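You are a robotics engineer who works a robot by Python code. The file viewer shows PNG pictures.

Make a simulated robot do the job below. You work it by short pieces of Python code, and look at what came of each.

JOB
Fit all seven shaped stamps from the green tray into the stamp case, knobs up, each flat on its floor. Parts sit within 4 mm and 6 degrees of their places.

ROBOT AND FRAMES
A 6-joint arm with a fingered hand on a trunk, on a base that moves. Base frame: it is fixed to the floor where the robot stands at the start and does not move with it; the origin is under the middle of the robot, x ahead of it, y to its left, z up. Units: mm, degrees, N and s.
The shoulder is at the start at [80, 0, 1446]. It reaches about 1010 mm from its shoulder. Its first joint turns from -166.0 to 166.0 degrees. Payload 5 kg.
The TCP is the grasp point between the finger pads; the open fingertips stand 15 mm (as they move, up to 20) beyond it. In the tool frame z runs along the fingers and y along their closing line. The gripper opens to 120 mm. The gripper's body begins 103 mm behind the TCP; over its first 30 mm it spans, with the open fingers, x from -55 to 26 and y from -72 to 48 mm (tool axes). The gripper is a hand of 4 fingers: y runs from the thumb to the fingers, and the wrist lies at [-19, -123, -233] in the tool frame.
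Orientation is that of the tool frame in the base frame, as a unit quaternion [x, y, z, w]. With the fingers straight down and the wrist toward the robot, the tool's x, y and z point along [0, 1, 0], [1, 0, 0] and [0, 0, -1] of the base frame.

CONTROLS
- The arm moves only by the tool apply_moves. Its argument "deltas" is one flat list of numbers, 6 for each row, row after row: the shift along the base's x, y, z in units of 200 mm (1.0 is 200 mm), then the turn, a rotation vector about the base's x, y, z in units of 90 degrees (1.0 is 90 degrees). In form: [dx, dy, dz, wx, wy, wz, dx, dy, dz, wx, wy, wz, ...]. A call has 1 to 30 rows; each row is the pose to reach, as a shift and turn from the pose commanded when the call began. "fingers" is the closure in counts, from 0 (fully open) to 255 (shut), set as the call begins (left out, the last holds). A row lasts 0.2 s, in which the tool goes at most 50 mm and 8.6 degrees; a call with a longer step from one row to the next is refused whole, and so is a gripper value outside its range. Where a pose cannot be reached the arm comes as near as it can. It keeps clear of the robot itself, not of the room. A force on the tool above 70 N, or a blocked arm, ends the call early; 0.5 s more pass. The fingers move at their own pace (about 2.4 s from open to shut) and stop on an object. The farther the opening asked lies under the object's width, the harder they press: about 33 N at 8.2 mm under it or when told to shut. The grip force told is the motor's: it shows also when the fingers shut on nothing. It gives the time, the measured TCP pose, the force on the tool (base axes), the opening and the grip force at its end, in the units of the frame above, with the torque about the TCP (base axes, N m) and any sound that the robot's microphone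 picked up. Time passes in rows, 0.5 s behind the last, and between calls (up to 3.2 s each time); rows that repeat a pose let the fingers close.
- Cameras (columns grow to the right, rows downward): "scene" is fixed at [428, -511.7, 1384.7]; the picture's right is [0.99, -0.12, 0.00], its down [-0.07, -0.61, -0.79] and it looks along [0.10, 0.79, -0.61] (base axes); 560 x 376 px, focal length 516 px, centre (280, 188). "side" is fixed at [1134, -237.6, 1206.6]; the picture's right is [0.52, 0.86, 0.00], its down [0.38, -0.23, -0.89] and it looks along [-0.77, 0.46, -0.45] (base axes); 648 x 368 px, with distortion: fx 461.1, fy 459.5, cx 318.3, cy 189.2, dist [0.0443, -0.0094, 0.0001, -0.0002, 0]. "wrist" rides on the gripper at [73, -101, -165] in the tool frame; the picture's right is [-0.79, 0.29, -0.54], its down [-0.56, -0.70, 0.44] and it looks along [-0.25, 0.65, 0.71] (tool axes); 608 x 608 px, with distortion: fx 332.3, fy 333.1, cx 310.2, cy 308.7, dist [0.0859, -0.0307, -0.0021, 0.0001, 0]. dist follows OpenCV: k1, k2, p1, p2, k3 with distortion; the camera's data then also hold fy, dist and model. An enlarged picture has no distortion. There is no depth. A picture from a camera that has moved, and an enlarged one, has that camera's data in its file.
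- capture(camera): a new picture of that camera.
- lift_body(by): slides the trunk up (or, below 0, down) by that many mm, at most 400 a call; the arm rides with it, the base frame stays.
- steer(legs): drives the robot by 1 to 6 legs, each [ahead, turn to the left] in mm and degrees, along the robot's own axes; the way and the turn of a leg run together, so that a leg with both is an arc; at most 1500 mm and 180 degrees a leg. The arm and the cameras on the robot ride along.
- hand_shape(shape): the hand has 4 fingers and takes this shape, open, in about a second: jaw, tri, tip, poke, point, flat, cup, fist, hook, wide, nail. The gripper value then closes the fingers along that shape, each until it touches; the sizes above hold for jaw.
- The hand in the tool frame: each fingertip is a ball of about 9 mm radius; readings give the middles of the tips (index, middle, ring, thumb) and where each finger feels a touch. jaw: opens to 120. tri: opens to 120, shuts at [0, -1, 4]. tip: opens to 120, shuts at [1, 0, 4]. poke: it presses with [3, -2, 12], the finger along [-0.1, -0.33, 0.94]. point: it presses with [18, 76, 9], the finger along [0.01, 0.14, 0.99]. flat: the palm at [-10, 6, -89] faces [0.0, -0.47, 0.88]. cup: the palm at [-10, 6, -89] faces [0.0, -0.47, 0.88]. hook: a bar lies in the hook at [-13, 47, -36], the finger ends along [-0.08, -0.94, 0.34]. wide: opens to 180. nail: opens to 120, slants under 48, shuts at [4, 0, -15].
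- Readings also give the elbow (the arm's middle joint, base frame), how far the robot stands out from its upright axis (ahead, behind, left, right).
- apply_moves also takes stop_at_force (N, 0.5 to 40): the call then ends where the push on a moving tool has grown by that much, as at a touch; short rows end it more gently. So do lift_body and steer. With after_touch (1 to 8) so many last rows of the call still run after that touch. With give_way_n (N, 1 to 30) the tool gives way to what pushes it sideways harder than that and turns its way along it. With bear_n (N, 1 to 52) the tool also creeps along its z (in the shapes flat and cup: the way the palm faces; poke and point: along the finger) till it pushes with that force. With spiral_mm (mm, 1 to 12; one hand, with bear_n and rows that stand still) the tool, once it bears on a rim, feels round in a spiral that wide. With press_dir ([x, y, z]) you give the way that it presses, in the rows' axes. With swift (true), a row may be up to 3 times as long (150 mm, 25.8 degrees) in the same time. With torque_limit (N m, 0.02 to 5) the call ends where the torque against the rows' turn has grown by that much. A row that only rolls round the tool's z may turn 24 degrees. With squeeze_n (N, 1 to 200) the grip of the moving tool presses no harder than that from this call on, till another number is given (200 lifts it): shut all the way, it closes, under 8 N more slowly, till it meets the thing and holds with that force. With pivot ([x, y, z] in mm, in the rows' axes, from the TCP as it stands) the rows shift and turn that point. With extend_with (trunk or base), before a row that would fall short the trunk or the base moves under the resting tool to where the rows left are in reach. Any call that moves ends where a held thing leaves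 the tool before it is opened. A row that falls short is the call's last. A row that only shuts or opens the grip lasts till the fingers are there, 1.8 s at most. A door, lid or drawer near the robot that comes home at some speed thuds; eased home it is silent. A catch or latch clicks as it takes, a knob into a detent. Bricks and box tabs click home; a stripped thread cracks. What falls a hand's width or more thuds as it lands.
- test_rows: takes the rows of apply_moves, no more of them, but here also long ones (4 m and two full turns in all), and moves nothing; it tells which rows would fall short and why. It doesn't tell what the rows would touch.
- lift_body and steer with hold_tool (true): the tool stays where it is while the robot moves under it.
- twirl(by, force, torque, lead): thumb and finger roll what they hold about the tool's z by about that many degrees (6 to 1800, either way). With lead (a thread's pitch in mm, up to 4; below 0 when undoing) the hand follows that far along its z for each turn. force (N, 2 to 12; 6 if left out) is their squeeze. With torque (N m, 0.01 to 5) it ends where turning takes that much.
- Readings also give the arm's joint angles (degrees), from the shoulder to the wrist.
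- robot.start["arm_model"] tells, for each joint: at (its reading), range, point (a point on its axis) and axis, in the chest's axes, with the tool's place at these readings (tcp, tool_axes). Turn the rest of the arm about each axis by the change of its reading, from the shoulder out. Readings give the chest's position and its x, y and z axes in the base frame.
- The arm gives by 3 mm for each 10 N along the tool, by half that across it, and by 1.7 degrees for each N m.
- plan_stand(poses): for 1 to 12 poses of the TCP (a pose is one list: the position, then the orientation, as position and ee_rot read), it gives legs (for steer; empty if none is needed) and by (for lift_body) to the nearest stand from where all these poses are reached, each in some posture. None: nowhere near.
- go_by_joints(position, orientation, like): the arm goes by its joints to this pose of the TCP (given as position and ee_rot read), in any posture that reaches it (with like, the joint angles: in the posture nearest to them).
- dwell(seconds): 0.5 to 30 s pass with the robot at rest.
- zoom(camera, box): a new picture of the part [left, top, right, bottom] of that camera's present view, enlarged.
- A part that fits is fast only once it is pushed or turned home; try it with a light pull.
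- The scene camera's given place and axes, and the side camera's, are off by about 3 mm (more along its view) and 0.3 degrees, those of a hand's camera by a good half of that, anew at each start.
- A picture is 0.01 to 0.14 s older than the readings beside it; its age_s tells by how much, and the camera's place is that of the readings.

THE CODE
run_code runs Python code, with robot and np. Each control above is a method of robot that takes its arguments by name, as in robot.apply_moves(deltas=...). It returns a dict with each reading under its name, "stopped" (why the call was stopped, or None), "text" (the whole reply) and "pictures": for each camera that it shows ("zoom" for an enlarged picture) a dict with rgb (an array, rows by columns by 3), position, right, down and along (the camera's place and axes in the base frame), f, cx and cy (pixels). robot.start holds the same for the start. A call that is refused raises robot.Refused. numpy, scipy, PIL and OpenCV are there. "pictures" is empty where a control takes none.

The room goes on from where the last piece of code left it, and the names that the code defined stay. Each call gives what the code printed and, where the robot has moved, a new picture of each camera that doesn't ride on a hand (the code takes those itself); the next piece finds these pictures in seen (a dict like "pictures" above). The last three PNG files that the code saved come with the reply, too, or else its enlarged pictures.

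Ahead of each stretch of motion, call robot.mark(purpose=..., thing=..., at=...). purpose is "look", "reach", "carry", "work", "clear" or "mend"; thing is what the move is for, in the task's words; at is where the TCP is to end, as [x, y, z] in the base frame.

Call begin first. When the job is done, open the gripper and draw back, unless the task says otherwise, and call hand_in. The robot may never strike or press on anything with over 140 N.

Request:
begin()

```text
The code runs in /workdir/runs/start0.
clock: 0.0
position: [367.2, 469.4, 978.3]
ee_rot: [0.707, 0.707, -0.001, 0.0]
wrist_force: [-0.4, 0.2, -0.5]
moment: [-0.02, -0.02, 0.04]
opening: 119.8
finger_force: 0.1
shape: jaw
fingertips: [[7.9, 68.1, 4.2], [-14.0, 69.0, 4.4], [-36.5, 68.5, -0.3], [0.0, -68.7, 1.1]]
joint angles: [-70.0, 18.5, 0.0, 101.9, -35.5, -103.1, 56.3]
elbow: [137.6, 154.1, 1073.8]
trunk travel left (down, up): [-725.0, 115.0]
robot x, y, heading: [0.8, 0.9, -0.0]
stands out: [459.0, 296.0, 560.0, 338.0]
chest position: [-0.4, 1.4, 1445.4]
chest axes: [[1.0, 0.0, 0.0], [0.0, 1.0, -0.0001], [0.0, 0.0001, 1.0]]
at 0 s; pictures: scene, side
```

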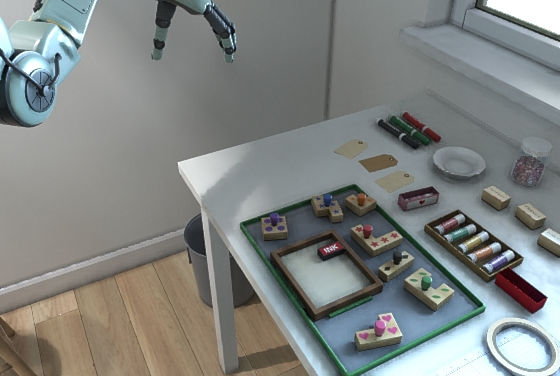

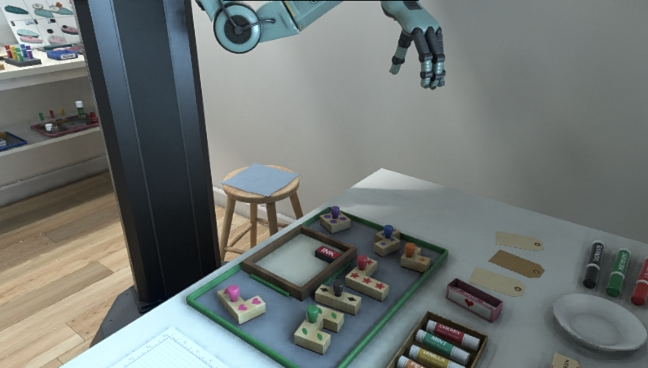

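```python
import numpy as np, cv2, json
from PIL import Image
print(robot.start.keys())
for k,v in robot.start.items():
    if k not in('pictures',): print(k, v)
for c,p in robot.start['pictures'].items():
    print(c,{k:(v if k!='rgb' else v.shape) for k,v in p.items()})
z1=robot.zoom(camera='scene',box=[230,170,500,376])
z2=robot.zoom(camera='side',box=[180,190,460,368])
for z in (z1,z2):
    print({k:(v if k!='rgb' else v.shape) for k,v in z['pictures']['zoom'].items()})
```

```text
dict_keys(['stopped', 'text', 'clock', 'position', 'ee_rot', 'wrist_force', 'moment', 'opening', 'finger_force', 'shape', 'fingertips', 'joint angles', 'elbow', 'trunk travel left (down, up)', 'robot x, y, heading', 'stands out', 'chest position', 'chest axes', 'pictures', 'arm_model'])
stopped None
text clock: 0.0
position: [367.2, 469.4, 978.3]
ee_rot: [0.707, 0.707, -0.001, 0.0]
wrist_force: [-0.4, 0.2, -0.5]
moment: [-0.02, -0.02, 0.04]
opening: 119.8
finger_force: 0.1
shape: jaw
fingertips: [[7.9, 68.1, 4.2], [-14.0, 69.0, 4.4], [-36.5, 68.5, -0.3], [0.0, -68.7, 1.1]]
joint angles: [-70.0, 18.5, 0.0, 101.9, -35.5, -103.1, 56.3]
elbow: [137.6, 154.1, 1073.8]
trunk travel left (down, up): [-725.0, 115.0]
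robot x, y, heading: [0.8, 0.9, -0.0]
stands out: [459.0, 296.0, 560.0, 338.0]
chest position: [-0.4, 1.4, 1445.4]
chest axes: [[1.0, 0.0, 0.0], [0.0, 1.0, -0.0001], [0.0, 0.0001, 1.0]]
clock 0.0
position [367.2, 469.4, 978.3]
ee_rot [0.707, 0.707, -0.001, 0.0]
wrist_force [-0.4, 0.2, -0.5]
moment [-0.02, -0.02, 0.04]
opening 119.8
finger_force 0.1
shape jaw
fingertips [[7.9, 68.1, 4.2], [-14.0, 69.0, 4.4], [-36.5, 68.5, -0.3], [0.0, -68.7, 1.1]]
joint angles [-70.0, 18.5, 0.0, 101.9, -35.5, -103.1, 56.3]
elbow [137.6, 154.1, 1073.8]
trunk travel left (down, up) [-725.0, 115.0]
robot x, y, heading [0.8, 0.9, -0.0]
stands out [459.0, 296.0, 560.0, 338.0]
chest position [-0.4, 1.4, 1445.4]
chest axes [[1.0, 0.0, 0.0], [0.0, 1.0, -0.0001], [0.0, 0.0001, 1.0]]
arm_model {'at': [-69.98, 18.5, 0.0, 101.92, -35.46, -103.11, 56.31], 'range': [[-164.0, 164.0], [-66.0, 124.0], [0.0, 0.0], [2.0, 147.0], [-164.0, 164.0], [-115.0, 115.0], [-172.0, 172.0]], 'point': [[79.9, -0.2, 105.1], [79.9, -0.2, 0.1], [93.2, 36.2, -115.7], [136.7, 155.7, -373.7], [175.6, 262.2, -352.0], [243.8, 449.5, -234.9], [285.9, 449.5, -290.9]], 'axis': [[0.0, 0.0001, -1.0], [0.9396, -0.3423, 0.0], [0.0, 0.0, 0.0], [0.9396, -0.3423, 0.0], [0.2952, 0.8102, 0.5065], [0.6647, -0.5549, 0.5002], [0.6015, 0.0003, -0.7989]], 'slides': [False, False, False, False, False, False, False], 'tcp': [366.6, 469.0, -468.0], 'tool_axes': [[0.0, 1.0, 0.0004], [1.0, 0.0, -0.0005], [-0.0005, 0.0004, -1.0]]}
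scene {'position': array([ 428. , -511.7, 1384.7]), 'right': array([ 0.9927, -0.1202,  0.    ]), 'down': array([-0.0734, -0.6059, -0.7921]), 'along': array([ 0.0952,  0.7864, -0.6104]), 'f': 516.5, 'cx': 280.0, 'cy': 188.0, 'age_s': 0.09, 'rgb': (376, 560, 3)}
wrist {'position': array([ 265.2,  542.3, 1144.1]), 'right': array([ 0.2886, -0.789 ,  0.5425]), 'down': array([-0.6996, -0.5606, -0.4432]), 'along': array([ 0.6538, -0.2515, -0.7136]), 'f': 332.3, 'cx': 310.2, 'cy': 308.7, 'fy': 333.1, 'dist': array([ 0.0859, -0.0307, -0.0021,  0.0001,  0.    ]), 'model': 'radial', 'age_s': 0.032, 'rgb': (608, 608, 3)}
side {'position': array([1134. , -237.6, 1206.6]), 'right': array([0.5157, 0.8568, 0.    ]), 'down': array([ 0.3839, -0.2311, -0.894 ]), 'along': array([-0.7659,  0.461 , -0.4481]), 'f': 461.1, 'cx': 318.3, 'cy': 189.2, 'fy': 459.5, 'dist': array([ 0.0443, -0.0094,  0.0001, -0.0002,  0.    ]), 'model': 'radial', 'age_s': 0.109, 'rgb': (368, 648, 3)}
{'position': array([ 428. , -511.7, 1384.7]), 'right': array([ 0.9927, -0.1202,  0.    ]), 'down': array([-0.0734, -0.6059, -0.7921]), 'along': array([ 0.0952,  0.7864, -0.6104]), 'f': 942.8, 'cx': 124.9, 'cy': 32.9, 'age_s': 0.09, 'rgb': (376, 560, 3)}
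{'position': array([1134. , -237.6, 1206.6]), 'right': array([0.5157, 0.8568, 0.    ]), 'down': array([ 0.3839, -0.2311, -0.894 ]), 'along': array([-0.7659,  0.461 , -0.4481]), 'f': 967.0, 'cx': 320.3, 'cy': -1.8, 'age_s': 0.109, 'rgb': (372, 648, 3)}
at 0 s; pictures: 002_zoom.png, 003_zoom.png
```

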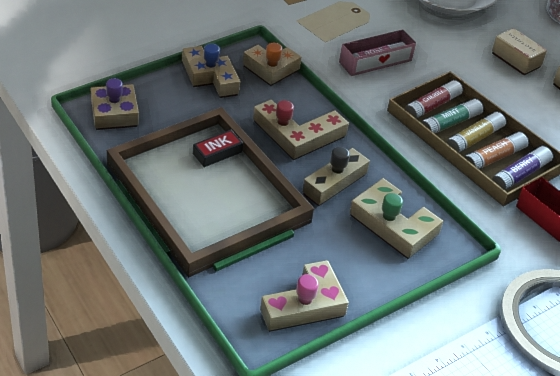

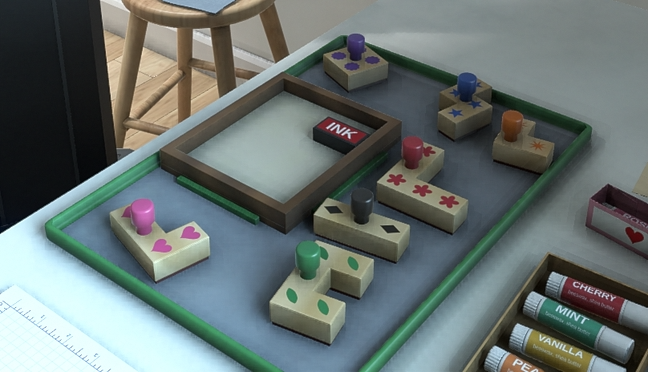

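```python
import os
def sv(a,name): Image.fromarray(a).save(name)
def zm(cam,cx,cy,k=6):
    W,H={'scene':(560,376),'side':(648,368),'wrist':(608,608)}[cam]
    w,h=W/k,H/k
    z=robot.zoom(camera=cam,box=[cx-w/2,cy-h/2,cx+w/2,cy+h/2])
    return z['pictures']['zoom']
def mosaic(cam,x0,y0,x1,y1,k=6):
    # stitch zooms into single undistorted picture
    W,H={'scene':(560,376),'side':(648,368),'wrist':(608,608)}[cam]
    w,h=W/k,H/k
    nx=int(np.ceil((x1-x0)/(w*0.9))); ny=int(np.ceil((y1-y0)/(h*0.9)))
    tiles=[]
    for cy in np.linspace(y0+h/2,y1-h/2,ny):
        for cx in np.linspace(x0+w/2,x1-w/2,nx):
            tiles.append(zm(cam,cx,cy,k))
    return tiles
T_scene=mosaic('scene',232,176,492,376)
T_side=mosaic('side',180,196,456,368)
for t in T_scene+T_side: print(t['f'],t['cx'],t['cy'],t['rgb'].shape,t['along'])
def stitch(tiles):
    f=np.median([t['f'] for t in tiles])
    xs=[];ys=[]
    for t in tiles:
        h,w=t['rgb'].shape[:2]
        xs+= [(0-t['cx'])/t['f']*f,(w-t['cx'])/t['f']*f]; ys+=[(0-t['cy'])/t['f']*f,(h-t['cy'])/t['f']*f]
    cx=-np.floor(min(xs)); cy=-np.floor(min(ys)); W=int(max(xs)+cx)+1; H=int(max(ys)+cy)+1
    acc=np.zeros((H,W,3),np.float32); wt=np.zeros((H,W),np.float32)
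    for t in tiles:
        s=f/t['f']; h,w=t['rgb'].shape[:2]
        M=np.array([[s,0,cx-s*t['cx']],[0,s,cy-s*t['cy']]])
        m=np.minimum.outer(np.minimum(np.arange(h)+1,h-np.arange(h)),np.minimum(np.arange(w)+1,w-np.arange(w))).astype(np.float32)
        m=np.clip(m-1,0,15)
        a=cv2.warpAffine(t['rgb'].astype(np.float32),M,(W,H),flags=cv2.INTER_CUBIC,borderMode=cv2.BORDER_REPLICATE); mm=cv2.warpAffine(m,M,(W,H))
        acc+=a*mm[...,None]; wt+=mm
    out=dict(tiles[0]); out.update(rgb=np.clip(acc/np.maximum(wt,1e-6)[...,None],0,255).astype(np.uint8),f=f,cx=cx,cy=cy)
    return out
SC=stitch(T_scene); SD=stitch(T_side)
sv(SC['rgb'],'sc.png'); sv(SD['rgb'],'sd.png')
print(SC['rgb'].shape,SD['rgb'].shape,os.getcwd())
sv(robot.start['pictures']['wrist']['rgb'],'w0.png')
```

```text
3097.5 288.1 72.0 (376, 560, 3) [ 0.0952  0.7864 -0.6104]
3097.5 -45.3 72.0 (376, 560, 3) [ 0.0952  0.7864 -0.6104]
3097.5 -378.1 72.0 (376, 560, 3) [ 0.0952  0.7864 -0.6104]
3097.5 -711.6 72.0 (376, 560, 3) [ 0.0952  0.7864 -0.6104]
3100.3 288.1 -202.7 (376, 560, 3) [ 0.0952  0.7864 -0.6104]
3100.3 -45.6 -202.7 (376, 560, 3) [ 0.0952  0.7864 -0.6104]
3100.3 -378.7 -202.7 (376, 560, 3) [ 0.0952  0.7864 -0.6104]
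3100.3 -712.5 -202.7 (376, 560, 3) [ 0.0952  0.7864 -0.6104]
3100.3 288.1 -477.6 (376, 560, 3) [ 0.0952  0.7864 -0.6104]
3100.3 -45.6 -477.6 (376, 560, 3) [ 0.0952  0.7864 -0.6104]
3100.3 -378.7 -477.6 (376, 560, 3) [ 0.0952  0.7864 -0.6104]
3100.3 -712.5 -477.6 (376, 560, 3) [ 0.0952  0.7864 -0.6104]
3097.5 288.1 -751.4 (376, 560, 3) [ 0.0952  0.7864 -0.6104]
3097.5 -45.3 -751.4 (376, 560, 3) [ 0.0952  0.7864 -0.6104]
3097.5 -378.1 -751.4 (376, 560, 3) [ 0.0952  0.7864 -0.6104]
3097.5 -711.6 -751.4 (376, 560, 3) [ 0.0952  0.7864 -0.6104]
2779.6 830.4 -40.2 (372, 648, 3) [-0.7659  0.461  -0.4481]
2767.1 325.6 -39.5 (372, 648, 3) [-0.7659  0.461  -0.4481]
2779.6 -179.1 -40.2 (372, 648, 3) [-0.7659  0.461  -0.4481]
2781.7 830.4 -262.8 (372, 648, 3) [-0.7659  0.461  -0.4481]
2769.2 325.8 -261.3 (372, 648, 3) [-0.7659  0.461  -0.4481]
2777.5 -178.5 -262.2 (372, 648, 3) [-0.7659  0.461  -0.4481]
2781.7 830.0 -484.6 (372, 648, 3) [-0.7659  0.461  -0.4481]
2771.2 325.6 -482.7 (372, 648, 3) [-0.7659  0.461  -0.4481]
2781.7 -178.7 -484.6 (372, 648, 3) [-0.7659  0.461  -0.4481]
2785.9 829.8 -706.4 (372, 648, 3) [-0.7659  0.461  -0.4481]
2775.4 325.6 -704.0 (372, 648, 3) [-0.7659  0.461  -0.4481]
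2783.8 -178.4 -705.7 (372, 648, 3) [-0.7659  0.461  -0.4481]
(1201, 1562, 3) (1039, 1659, 3) /workdir/runs/start0
at 0 s; pictures: sc.png, sd.png, w0.png
```

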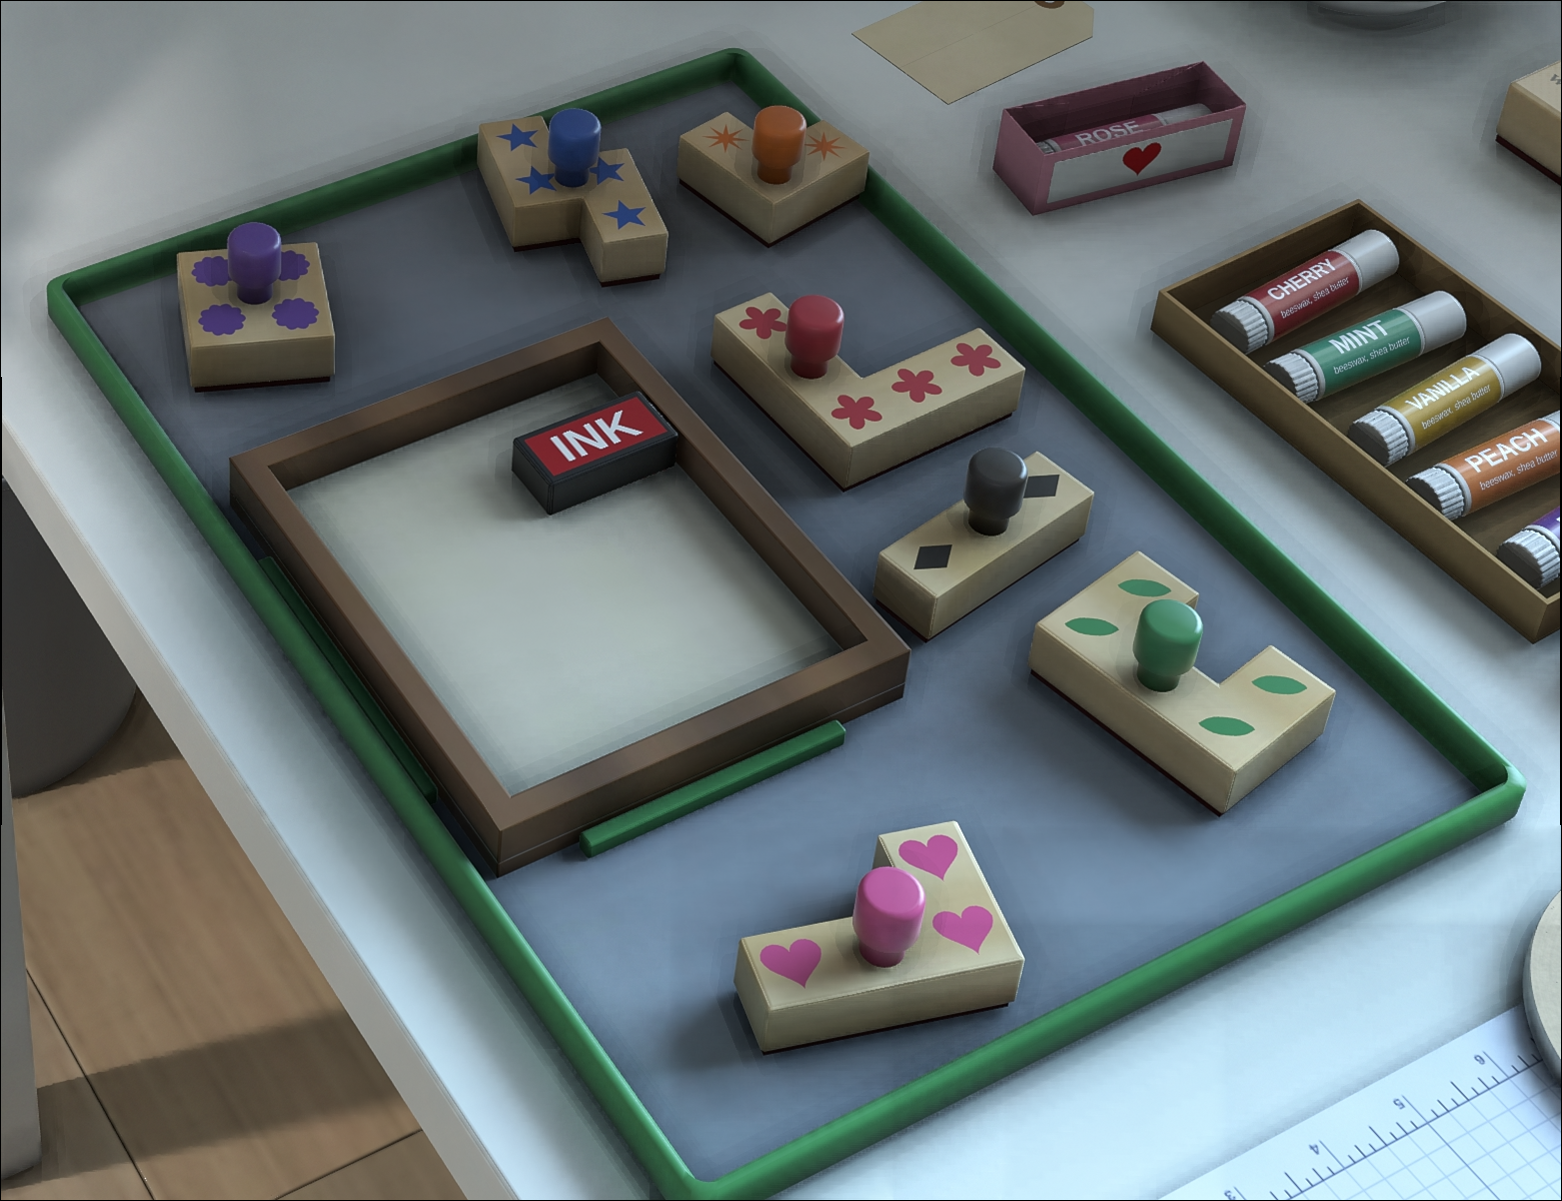

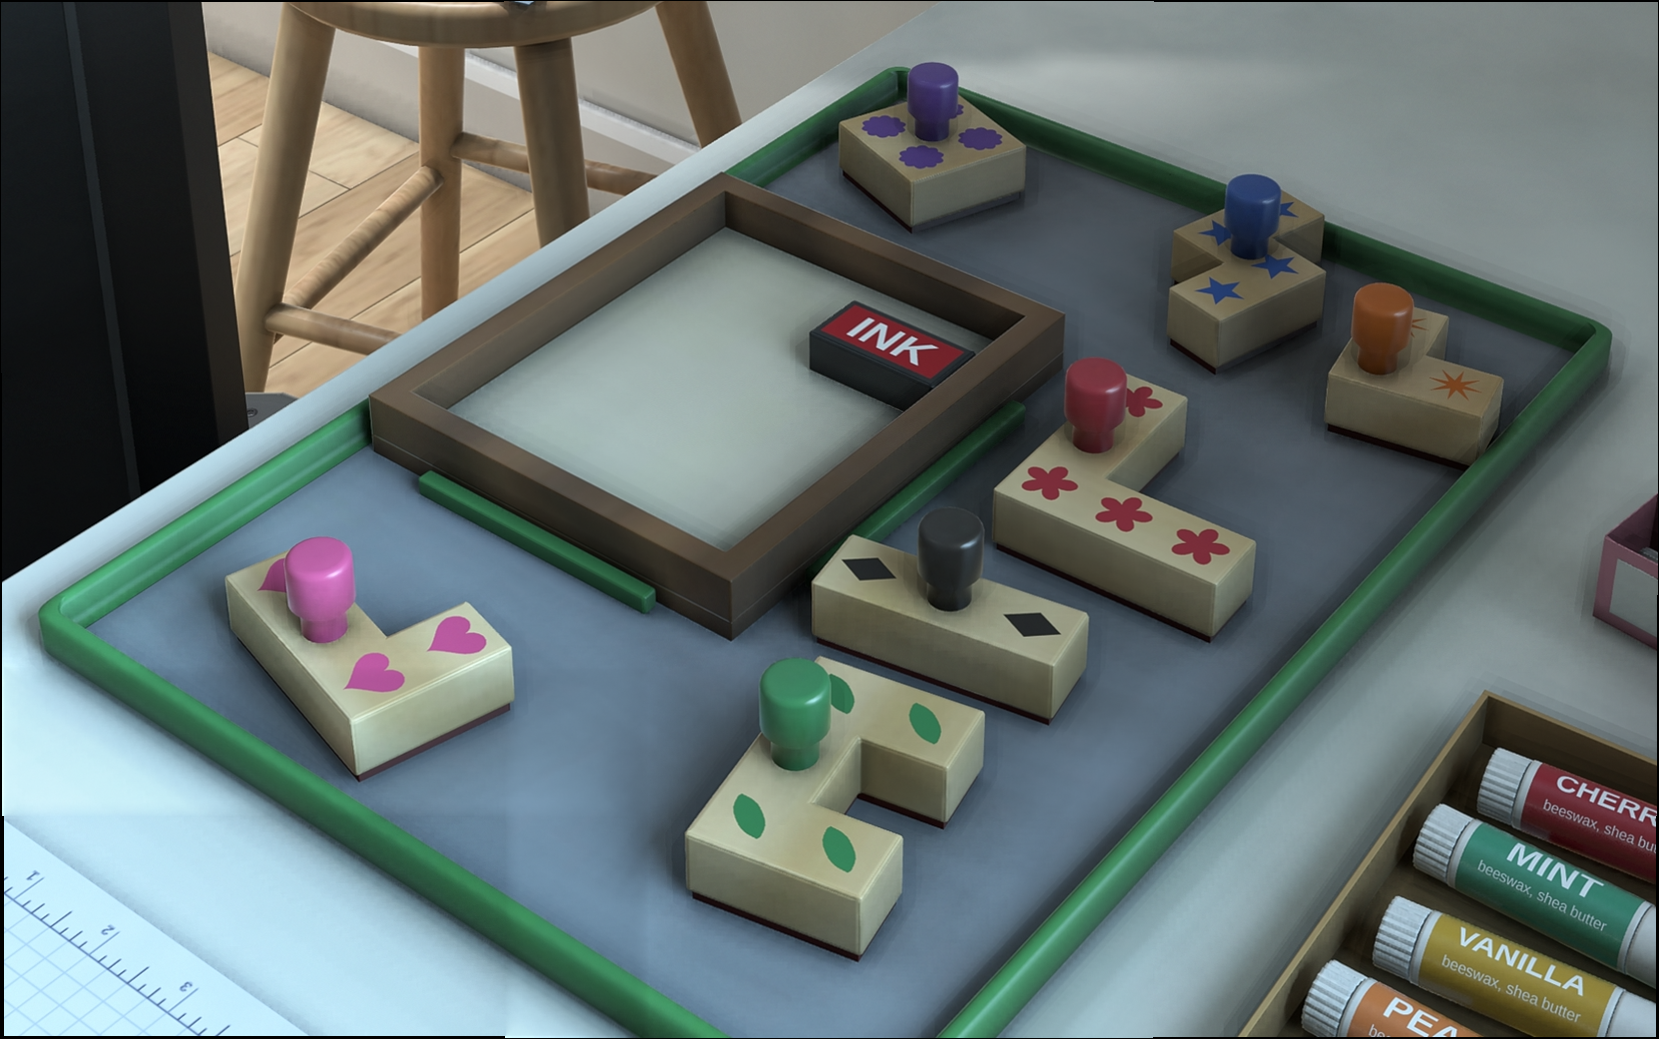

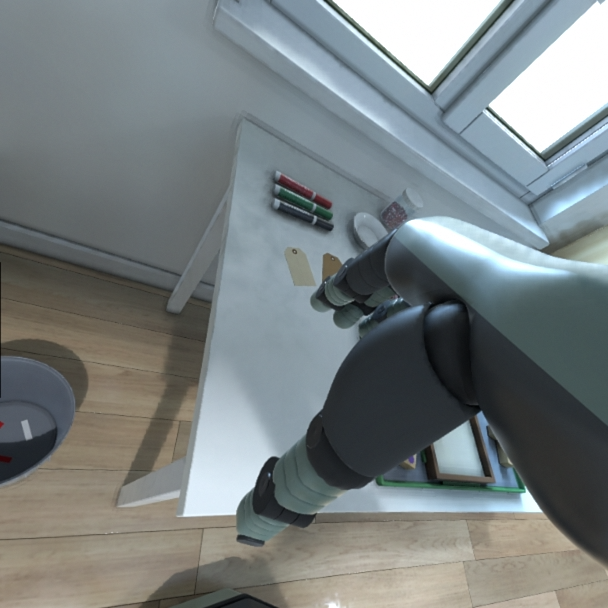

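```python
def ray(c,uv):
    d=np.array(c['along'])+np.array(c['right'])*(uv[0]-c['cx'])/c['f']+np.array(c['down'])*(uv[1]-c['cy'])/c.get('fy',c['f'])
    return np.array(c['position'],float),d/np.linalg.norm(d)
def proj(c,P):
    P=np.asarray(P,float)-np.array(c['position'])
    z=P@np.array(c['along'])
    return np.stack([c['cx']+c['f']*(P@np.array(c['right']))/z,c['cy']+c['f']*(P@np.array(c['down']))/z],-1)
def tri(obs):
    A=np.zeros((3,3));b=np.zeros(3);R=[]
    for c,uv in obs:
        o,d=ray(c,uv);M=np.eye(3)-np.outer(d,d);A+=M;b+=M@o;R.append((o,M))
    P=np.linalg.solve(A,b)
    return P,[np.linalg.norm(M@(P-o)) for o,M in R]
def onz(c,uv,z):
    o,d=ray(c,uv);return o+d*(z-o[2])/d[2]
pts={'oA':((230,459),(724,172)),'oB':((608,317),(1064,314)),'oC':((910,651),(733,582)),'oD':((499,829),(370,396)),
'iA':((269,466),(725,191)),'iB':((600,342),(1024,317)),'iC':((867,640),(724,549)),'iD':((511,797),(413,393)),
'floorA':((287,489),(726,226)),'baseC':((903,695),(732,639)),
'ink1':((513,439),(810,335)),'ink2':((638,392),(976,353)),'ink3':((551,478),(810,335)),
'pk1':((741,938),(226,577)),'pk2':((771,1009),(226,577)),'pk3':((1024,959),(354,719)),'pk4':((957,821),(512,646)),'pk5':((879,835),(468,602)),'pk3b':((1010,1004),(359,780)),
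'gr1':((1033,628),(820,657)),'gr2':((1140,551),(984,712)),'gr3':((1335,691),(902,834)),'gr4':((1229,769),(686,834)),'gr5':((1273,645),(902,834)),'gr6':((1335,691),(862,898)),
'bk1':((877,556),(853,534)),'bk2':((933,597),(812,579)),'bk3':((1094,492),(1054,665)),'bk4':((1039,452),(1088,614)),
'rd1':((850,446),(994,487)),'rd2':((1025,368),(1215,586)),'rd3':((977,328),(1256,541)),'rd4':((771,292),(1187,396)),
'pu1':((190,348),(839,123)),'pu2':((334,335),(912,182)),'pu3':((317,243),(1026,145)),
'knobpk':((889,889),(320,554)),'knobgr':((1170,620),(795,678)),'knobbk':((997,466),(951,523)),'knobrd':((816,312),(1096,372)),'knobor':((780,120),(1384,296)),'knobbl':((575,123),(1253,186)),'knobpu':((254,238),(934,73))}
for k,(a,b) in pts.items():
    P,r=tri([(SC,a),(SD,b)]);print(k,P.round(1),np.round(r,1))
```

```text
oA [486.7 113.1 764.6] [0.7 0.7]
oB [604.5 157.8 765.1] [0.3 0.3]
oC [657.6  20.6 764.1] [0.7 0.7]
oD [539.5 -25.3 764.8] [0.1 0.1]
iA [497.3 107.8 765.3] [0.4 0.4]
iB [600.  147.2 765.1] [0.3 0.3]
iC [646.8  24.2 765.6] [0.5 0.5]
iD [544.3 -15.1 764.6] [0.5 0.5]
floorA [502.2 105.7 756.8] [0.3 0.3]
baseC [657.8  20.1 746.9] [0.4 0.4]
ink1 [567.4 101.1 763.8] [7.2 7.2]
ink2 [606.9 126.2 764.2] [0.6 0.6]
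ink3 [575.2  92.4 764.9] [0.8 0.8]
pk1 [590.8 -78.3 769.9] [8.4 8.4]
pk2 [593.6 -85.7 766.1] [0.3 0.3]
pk3 [657.  -78.5 765.9] [0.7 0.7]
pk4 [653.  -36.8 766. ] [0.7 0.7]
pk5 [632.6 -38.8 765.8] [0.4 0.4]
pk3b [656.4 -78.3 747.4] [0.4 0.4]
gr1 [692.3  24.6 764.2] [0.8 0.8]
gr2 [729.3  46.6 765.8] [0.6 0.6]
gr3 [761.5  -1.7 770.9] [8.4 8.4]
gr4 [726.6 -29.2 765. ] [0.1 0.1]
gr5 [752.5   9.5 766.2] [0.7 0.7]
gr6 [763.1  -7.1 765.4] [0.6 0.6]
bk1 [657.9  54.7 764.9] [0.9 0.9]
bk2 [668.4  36.8 765.9] [0.5 0.5]
bk3 [724.2  69.9 765.6] [0.5 0.5]
bk4 [713.8  87.1 765.8] [0.7 0.7]
rd1 [661.3  95.4 766.1] [0.5 0.5]
rd2 [720.6 120.7 765.4] [0.1 0.1]
rd3 [712.1 140.1 765. ] [0.5 0.5]
rd4 [655.1 162.2 765.9] [0.6 0.6]
pu1 [479.8 158.9 765.4] [0.3 0.3]
pu2 [522.5 159.1 765.6] [0.3 0.3]
pu3 [522.8 201.  765.9] [0.6 0.6]
knobpk [623.5 -71.2 787.6] [0.3 0.3]
knobgr [718.3   2.9 787.3] [0.6 0.6]
knobbk [690.8  62.2 787.6] [0.7 0.7]
knobrd [657.9 128.9 787.5] [0.6 0.6]
knobor [669.3 216.6 787.5] [0.6 0.6]
knobbl [605.9 222.5 787.6] [0.5 0.5]
knobpu [501.3 180.4 787.4] [0.4 0.4]
at 0 s; pictures: none, as the robot has not moved
```

```python
def ortho(c,z,x0=450,x1=800,y0=-120,y1=280,s=3.0):
    xs=np.arange(x0,x1,1/s); ys=np.arange(y1,y0,-1/s)
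    X,Y=np.meshgrid(xs,ys)
    uv=proj(c,np.stack([X,Y,np.full_like(X,z)],-1)).astype(np.float32)
    return cv2.remap(c['rgb'],uv[...,0]-0.5,uv[...,1]-0.5,cv2.INTER_CUBIC)
sv(ortho(SC,765.5),'o1.png'); sv(ortho(SD,765.5),'o2.png')
import pickle; pickle.dump((SC,SD),open('init.pkl','wb'))
```

```text
at 0 s; pictures: o1.png, o2.png
```

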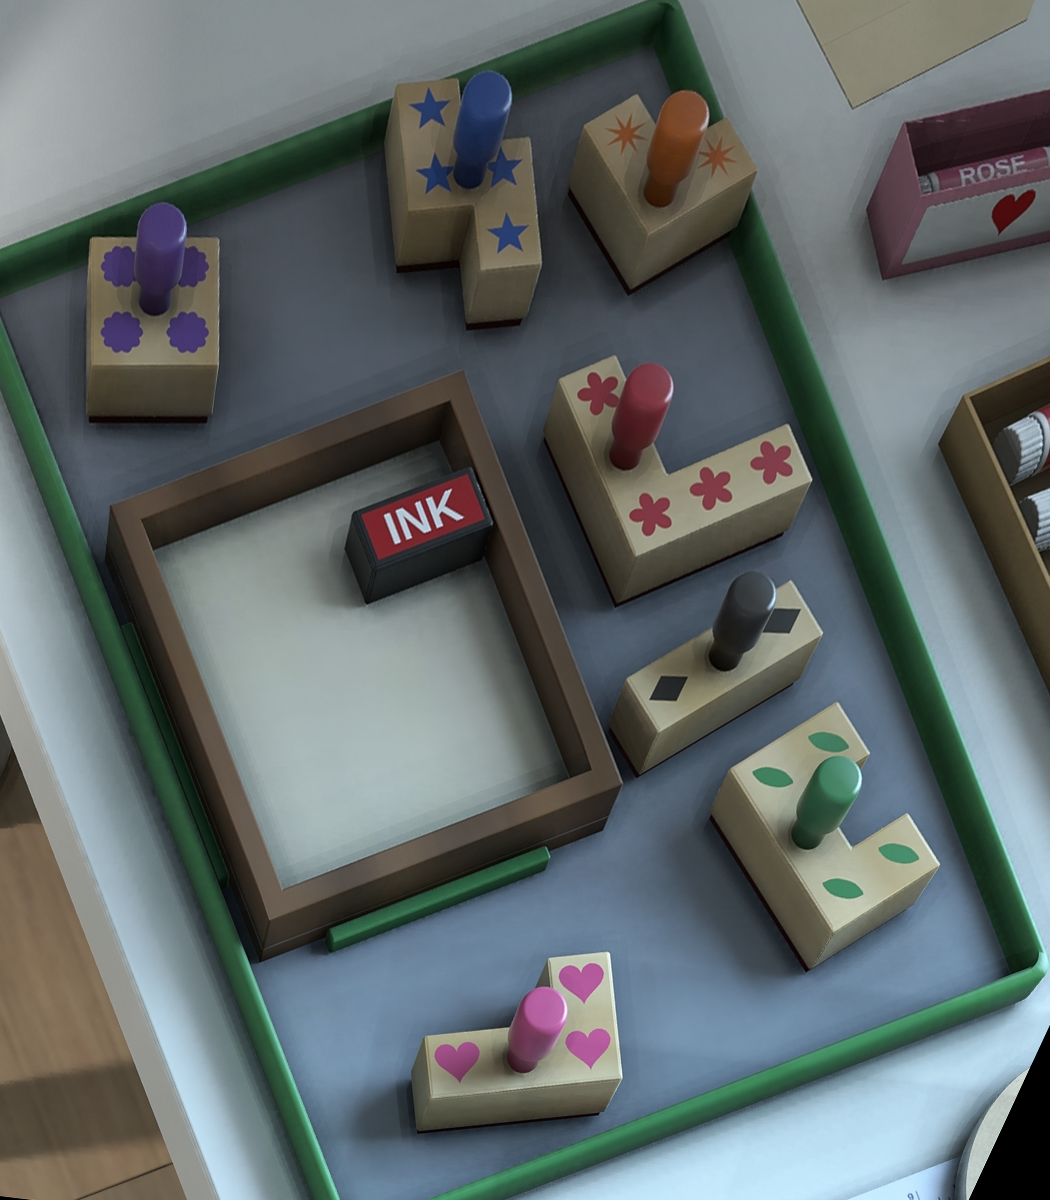

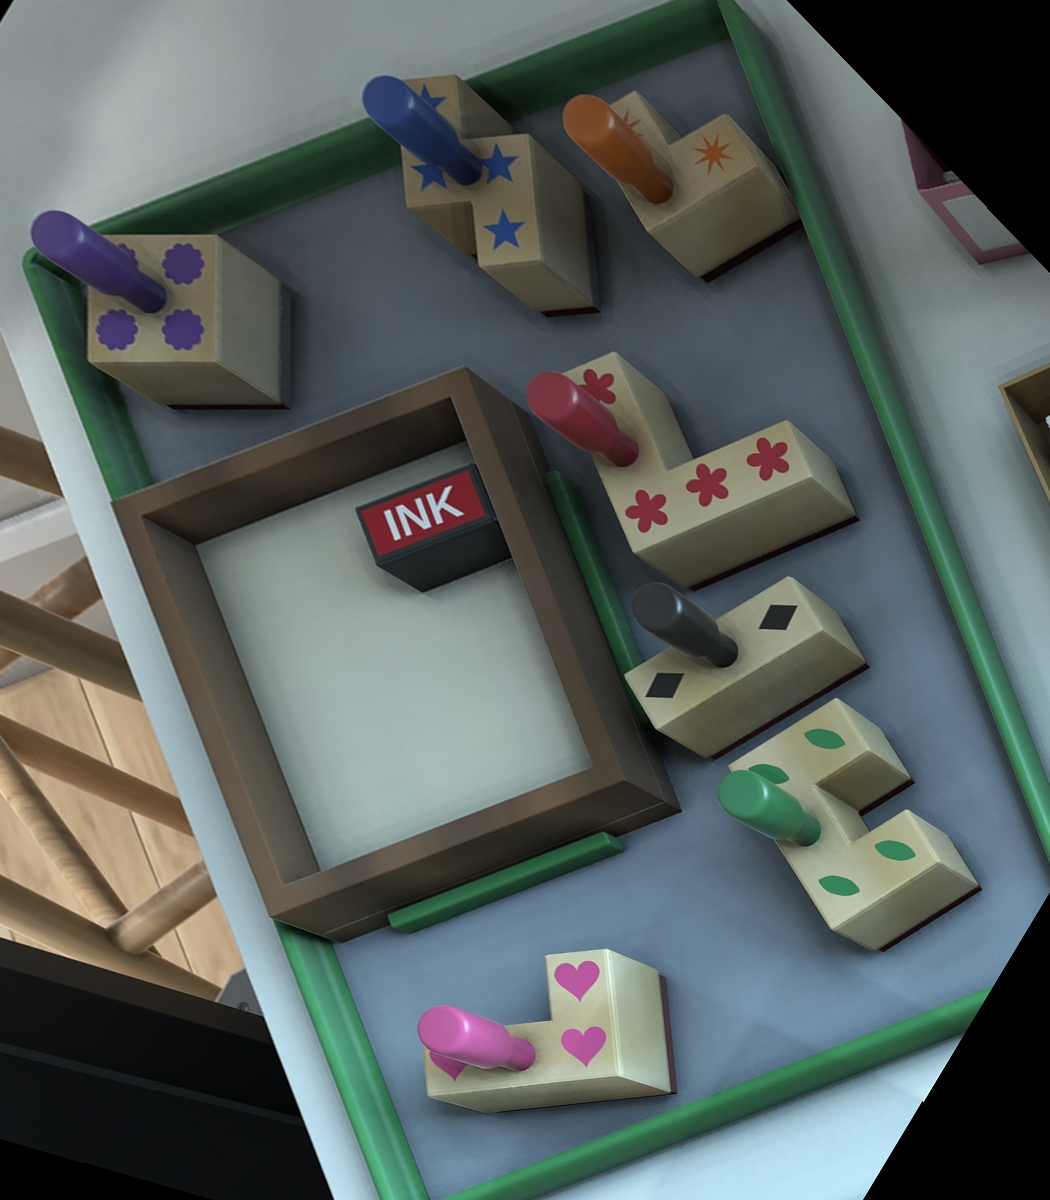

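```python
SH={'purple':[(-.5,-.5),(.5,-.5),(-.5,.5),(.5,.5)],'blue':[(-.5,1),(-.5,0),(.5,0),(.5,-1)],'orange':[(0,0),(1,0),(0,1)],
'red':[(0,-1),(1,-1),(2,-1),(0,0),(0,1)],'black':[(-1,0),(0,0),(1,0)],'green':[(0,0),(0,1),(1,1),(0,-1),(1,-1)],'pink':[(-1,0),(0,0),(1,0),(1,1)]}
def rotc(c,k):
    x,y=c
    for _ in range(k): x,y=-y,x
    return x,y
free={(i,j) for i in range(5) for j in range(6)}-{(3,4),(4,4)}
PL={}
for n,cs in SH.items():
    L=[];seenp=set()
    for k in range(4):
        r=[rotc(c,k) for c in cs]
        for kx in np.arange(0,5,.5):
            for ky in np.arange(0,6,.5):
                s=frozenset((x+kx,y+ky) for x,y in r)
                if s<=free and (s,kx,ky) not in seenp: seenp.add((s,kx,ky)); L.append((s,k,(kx,ky)))
    PL[n]=L
sols=[]
def rec(rem,left,cur):
    if not rem: sols.append(dict(cur));return
    c=min(rem)
    for n in left:
        for s,k,kn in PL[n]:
            if c in s and s<=rem: rec(rem-s,left-{n},cur+[(n,(s,k,kn))])
rec(frozenset(free),frozenset(SH),[])
print(len(sols))
let={'purple':'P','blue':'B','orange':'O','red':'R','black':'K','green':'G','pink':'N'}
for so in sols:
    g=[['#']*5 for _ in range(6)]
    for n,(s,k,kn) in so.items():
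        for x,y in s: g[int(y)][int(x)]=let[n].lower() if (x,y)!=kn else let[n]
    print('\n'.join(' '.join(r) for r in g[::-1])); print({n:(v[1],tuple(map(float,v[2]))) for n,v in so.items()})
    ks=np.array([v[2] for v in so.values()]); d=np.linalg.norm(ks[:,None]-ks[None],axis=-1)+np.eye(7)*9; print(d.min(1).round(2))
```

```text
1
p p r R r
p p r # #
o O r g g
n o b b G
N b b g g
n n k K k
{'pink': (3, (0.0, 1.0)), 'orange': (2, (1.0, 3.0)), 'purple': (0, (0.5, 4.5)), 'blue': (1, (2.0, 1.5)), 'black': (0, (3.0, 0.0)), 'red': (3, (3.0, 5.0)), 'green': (2, (4.0, 2.0))}
[2.06 1.58 1.58 1.8  1.8  2.55 2.06]
at 0 s; pictures: none, as the robot has not moved
```

```python
def crop(c,x0,y0,x1,y1,k=3):
    return cv2.resize(c['rgb'][y0:y1,x0:x1],None,fx=k,fy=k,interpolation=cv2.INTER_CUBIC)
sv(crop(SD,660,490,1120,980,2.5),'a.png'); sv(crop(SC,700,800,1060,1080,3),'b.png')
h1=zm('side',418,50,3.6); h2=zm('scene',195,45,4)
sv(np.hstack([h1['rgb'],h2['rgb'][:372]]),'c.png')
```

```text
Traceback (most recent call last):
  File "code6", line 4, in <module>
    h1=zm('side',418,50,3.6); h2=zm('scene',195,45,4)
  File "code2", line 6, in zm
    z=robot.zoom(camera=cam,box=[cx-w/2,cy-h/2,cx+w/2,cy+h/2])
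Refused: -1.1111111111111072 is not a number from 0 to 368
at 0 s; pictures: a.png, b.png
```

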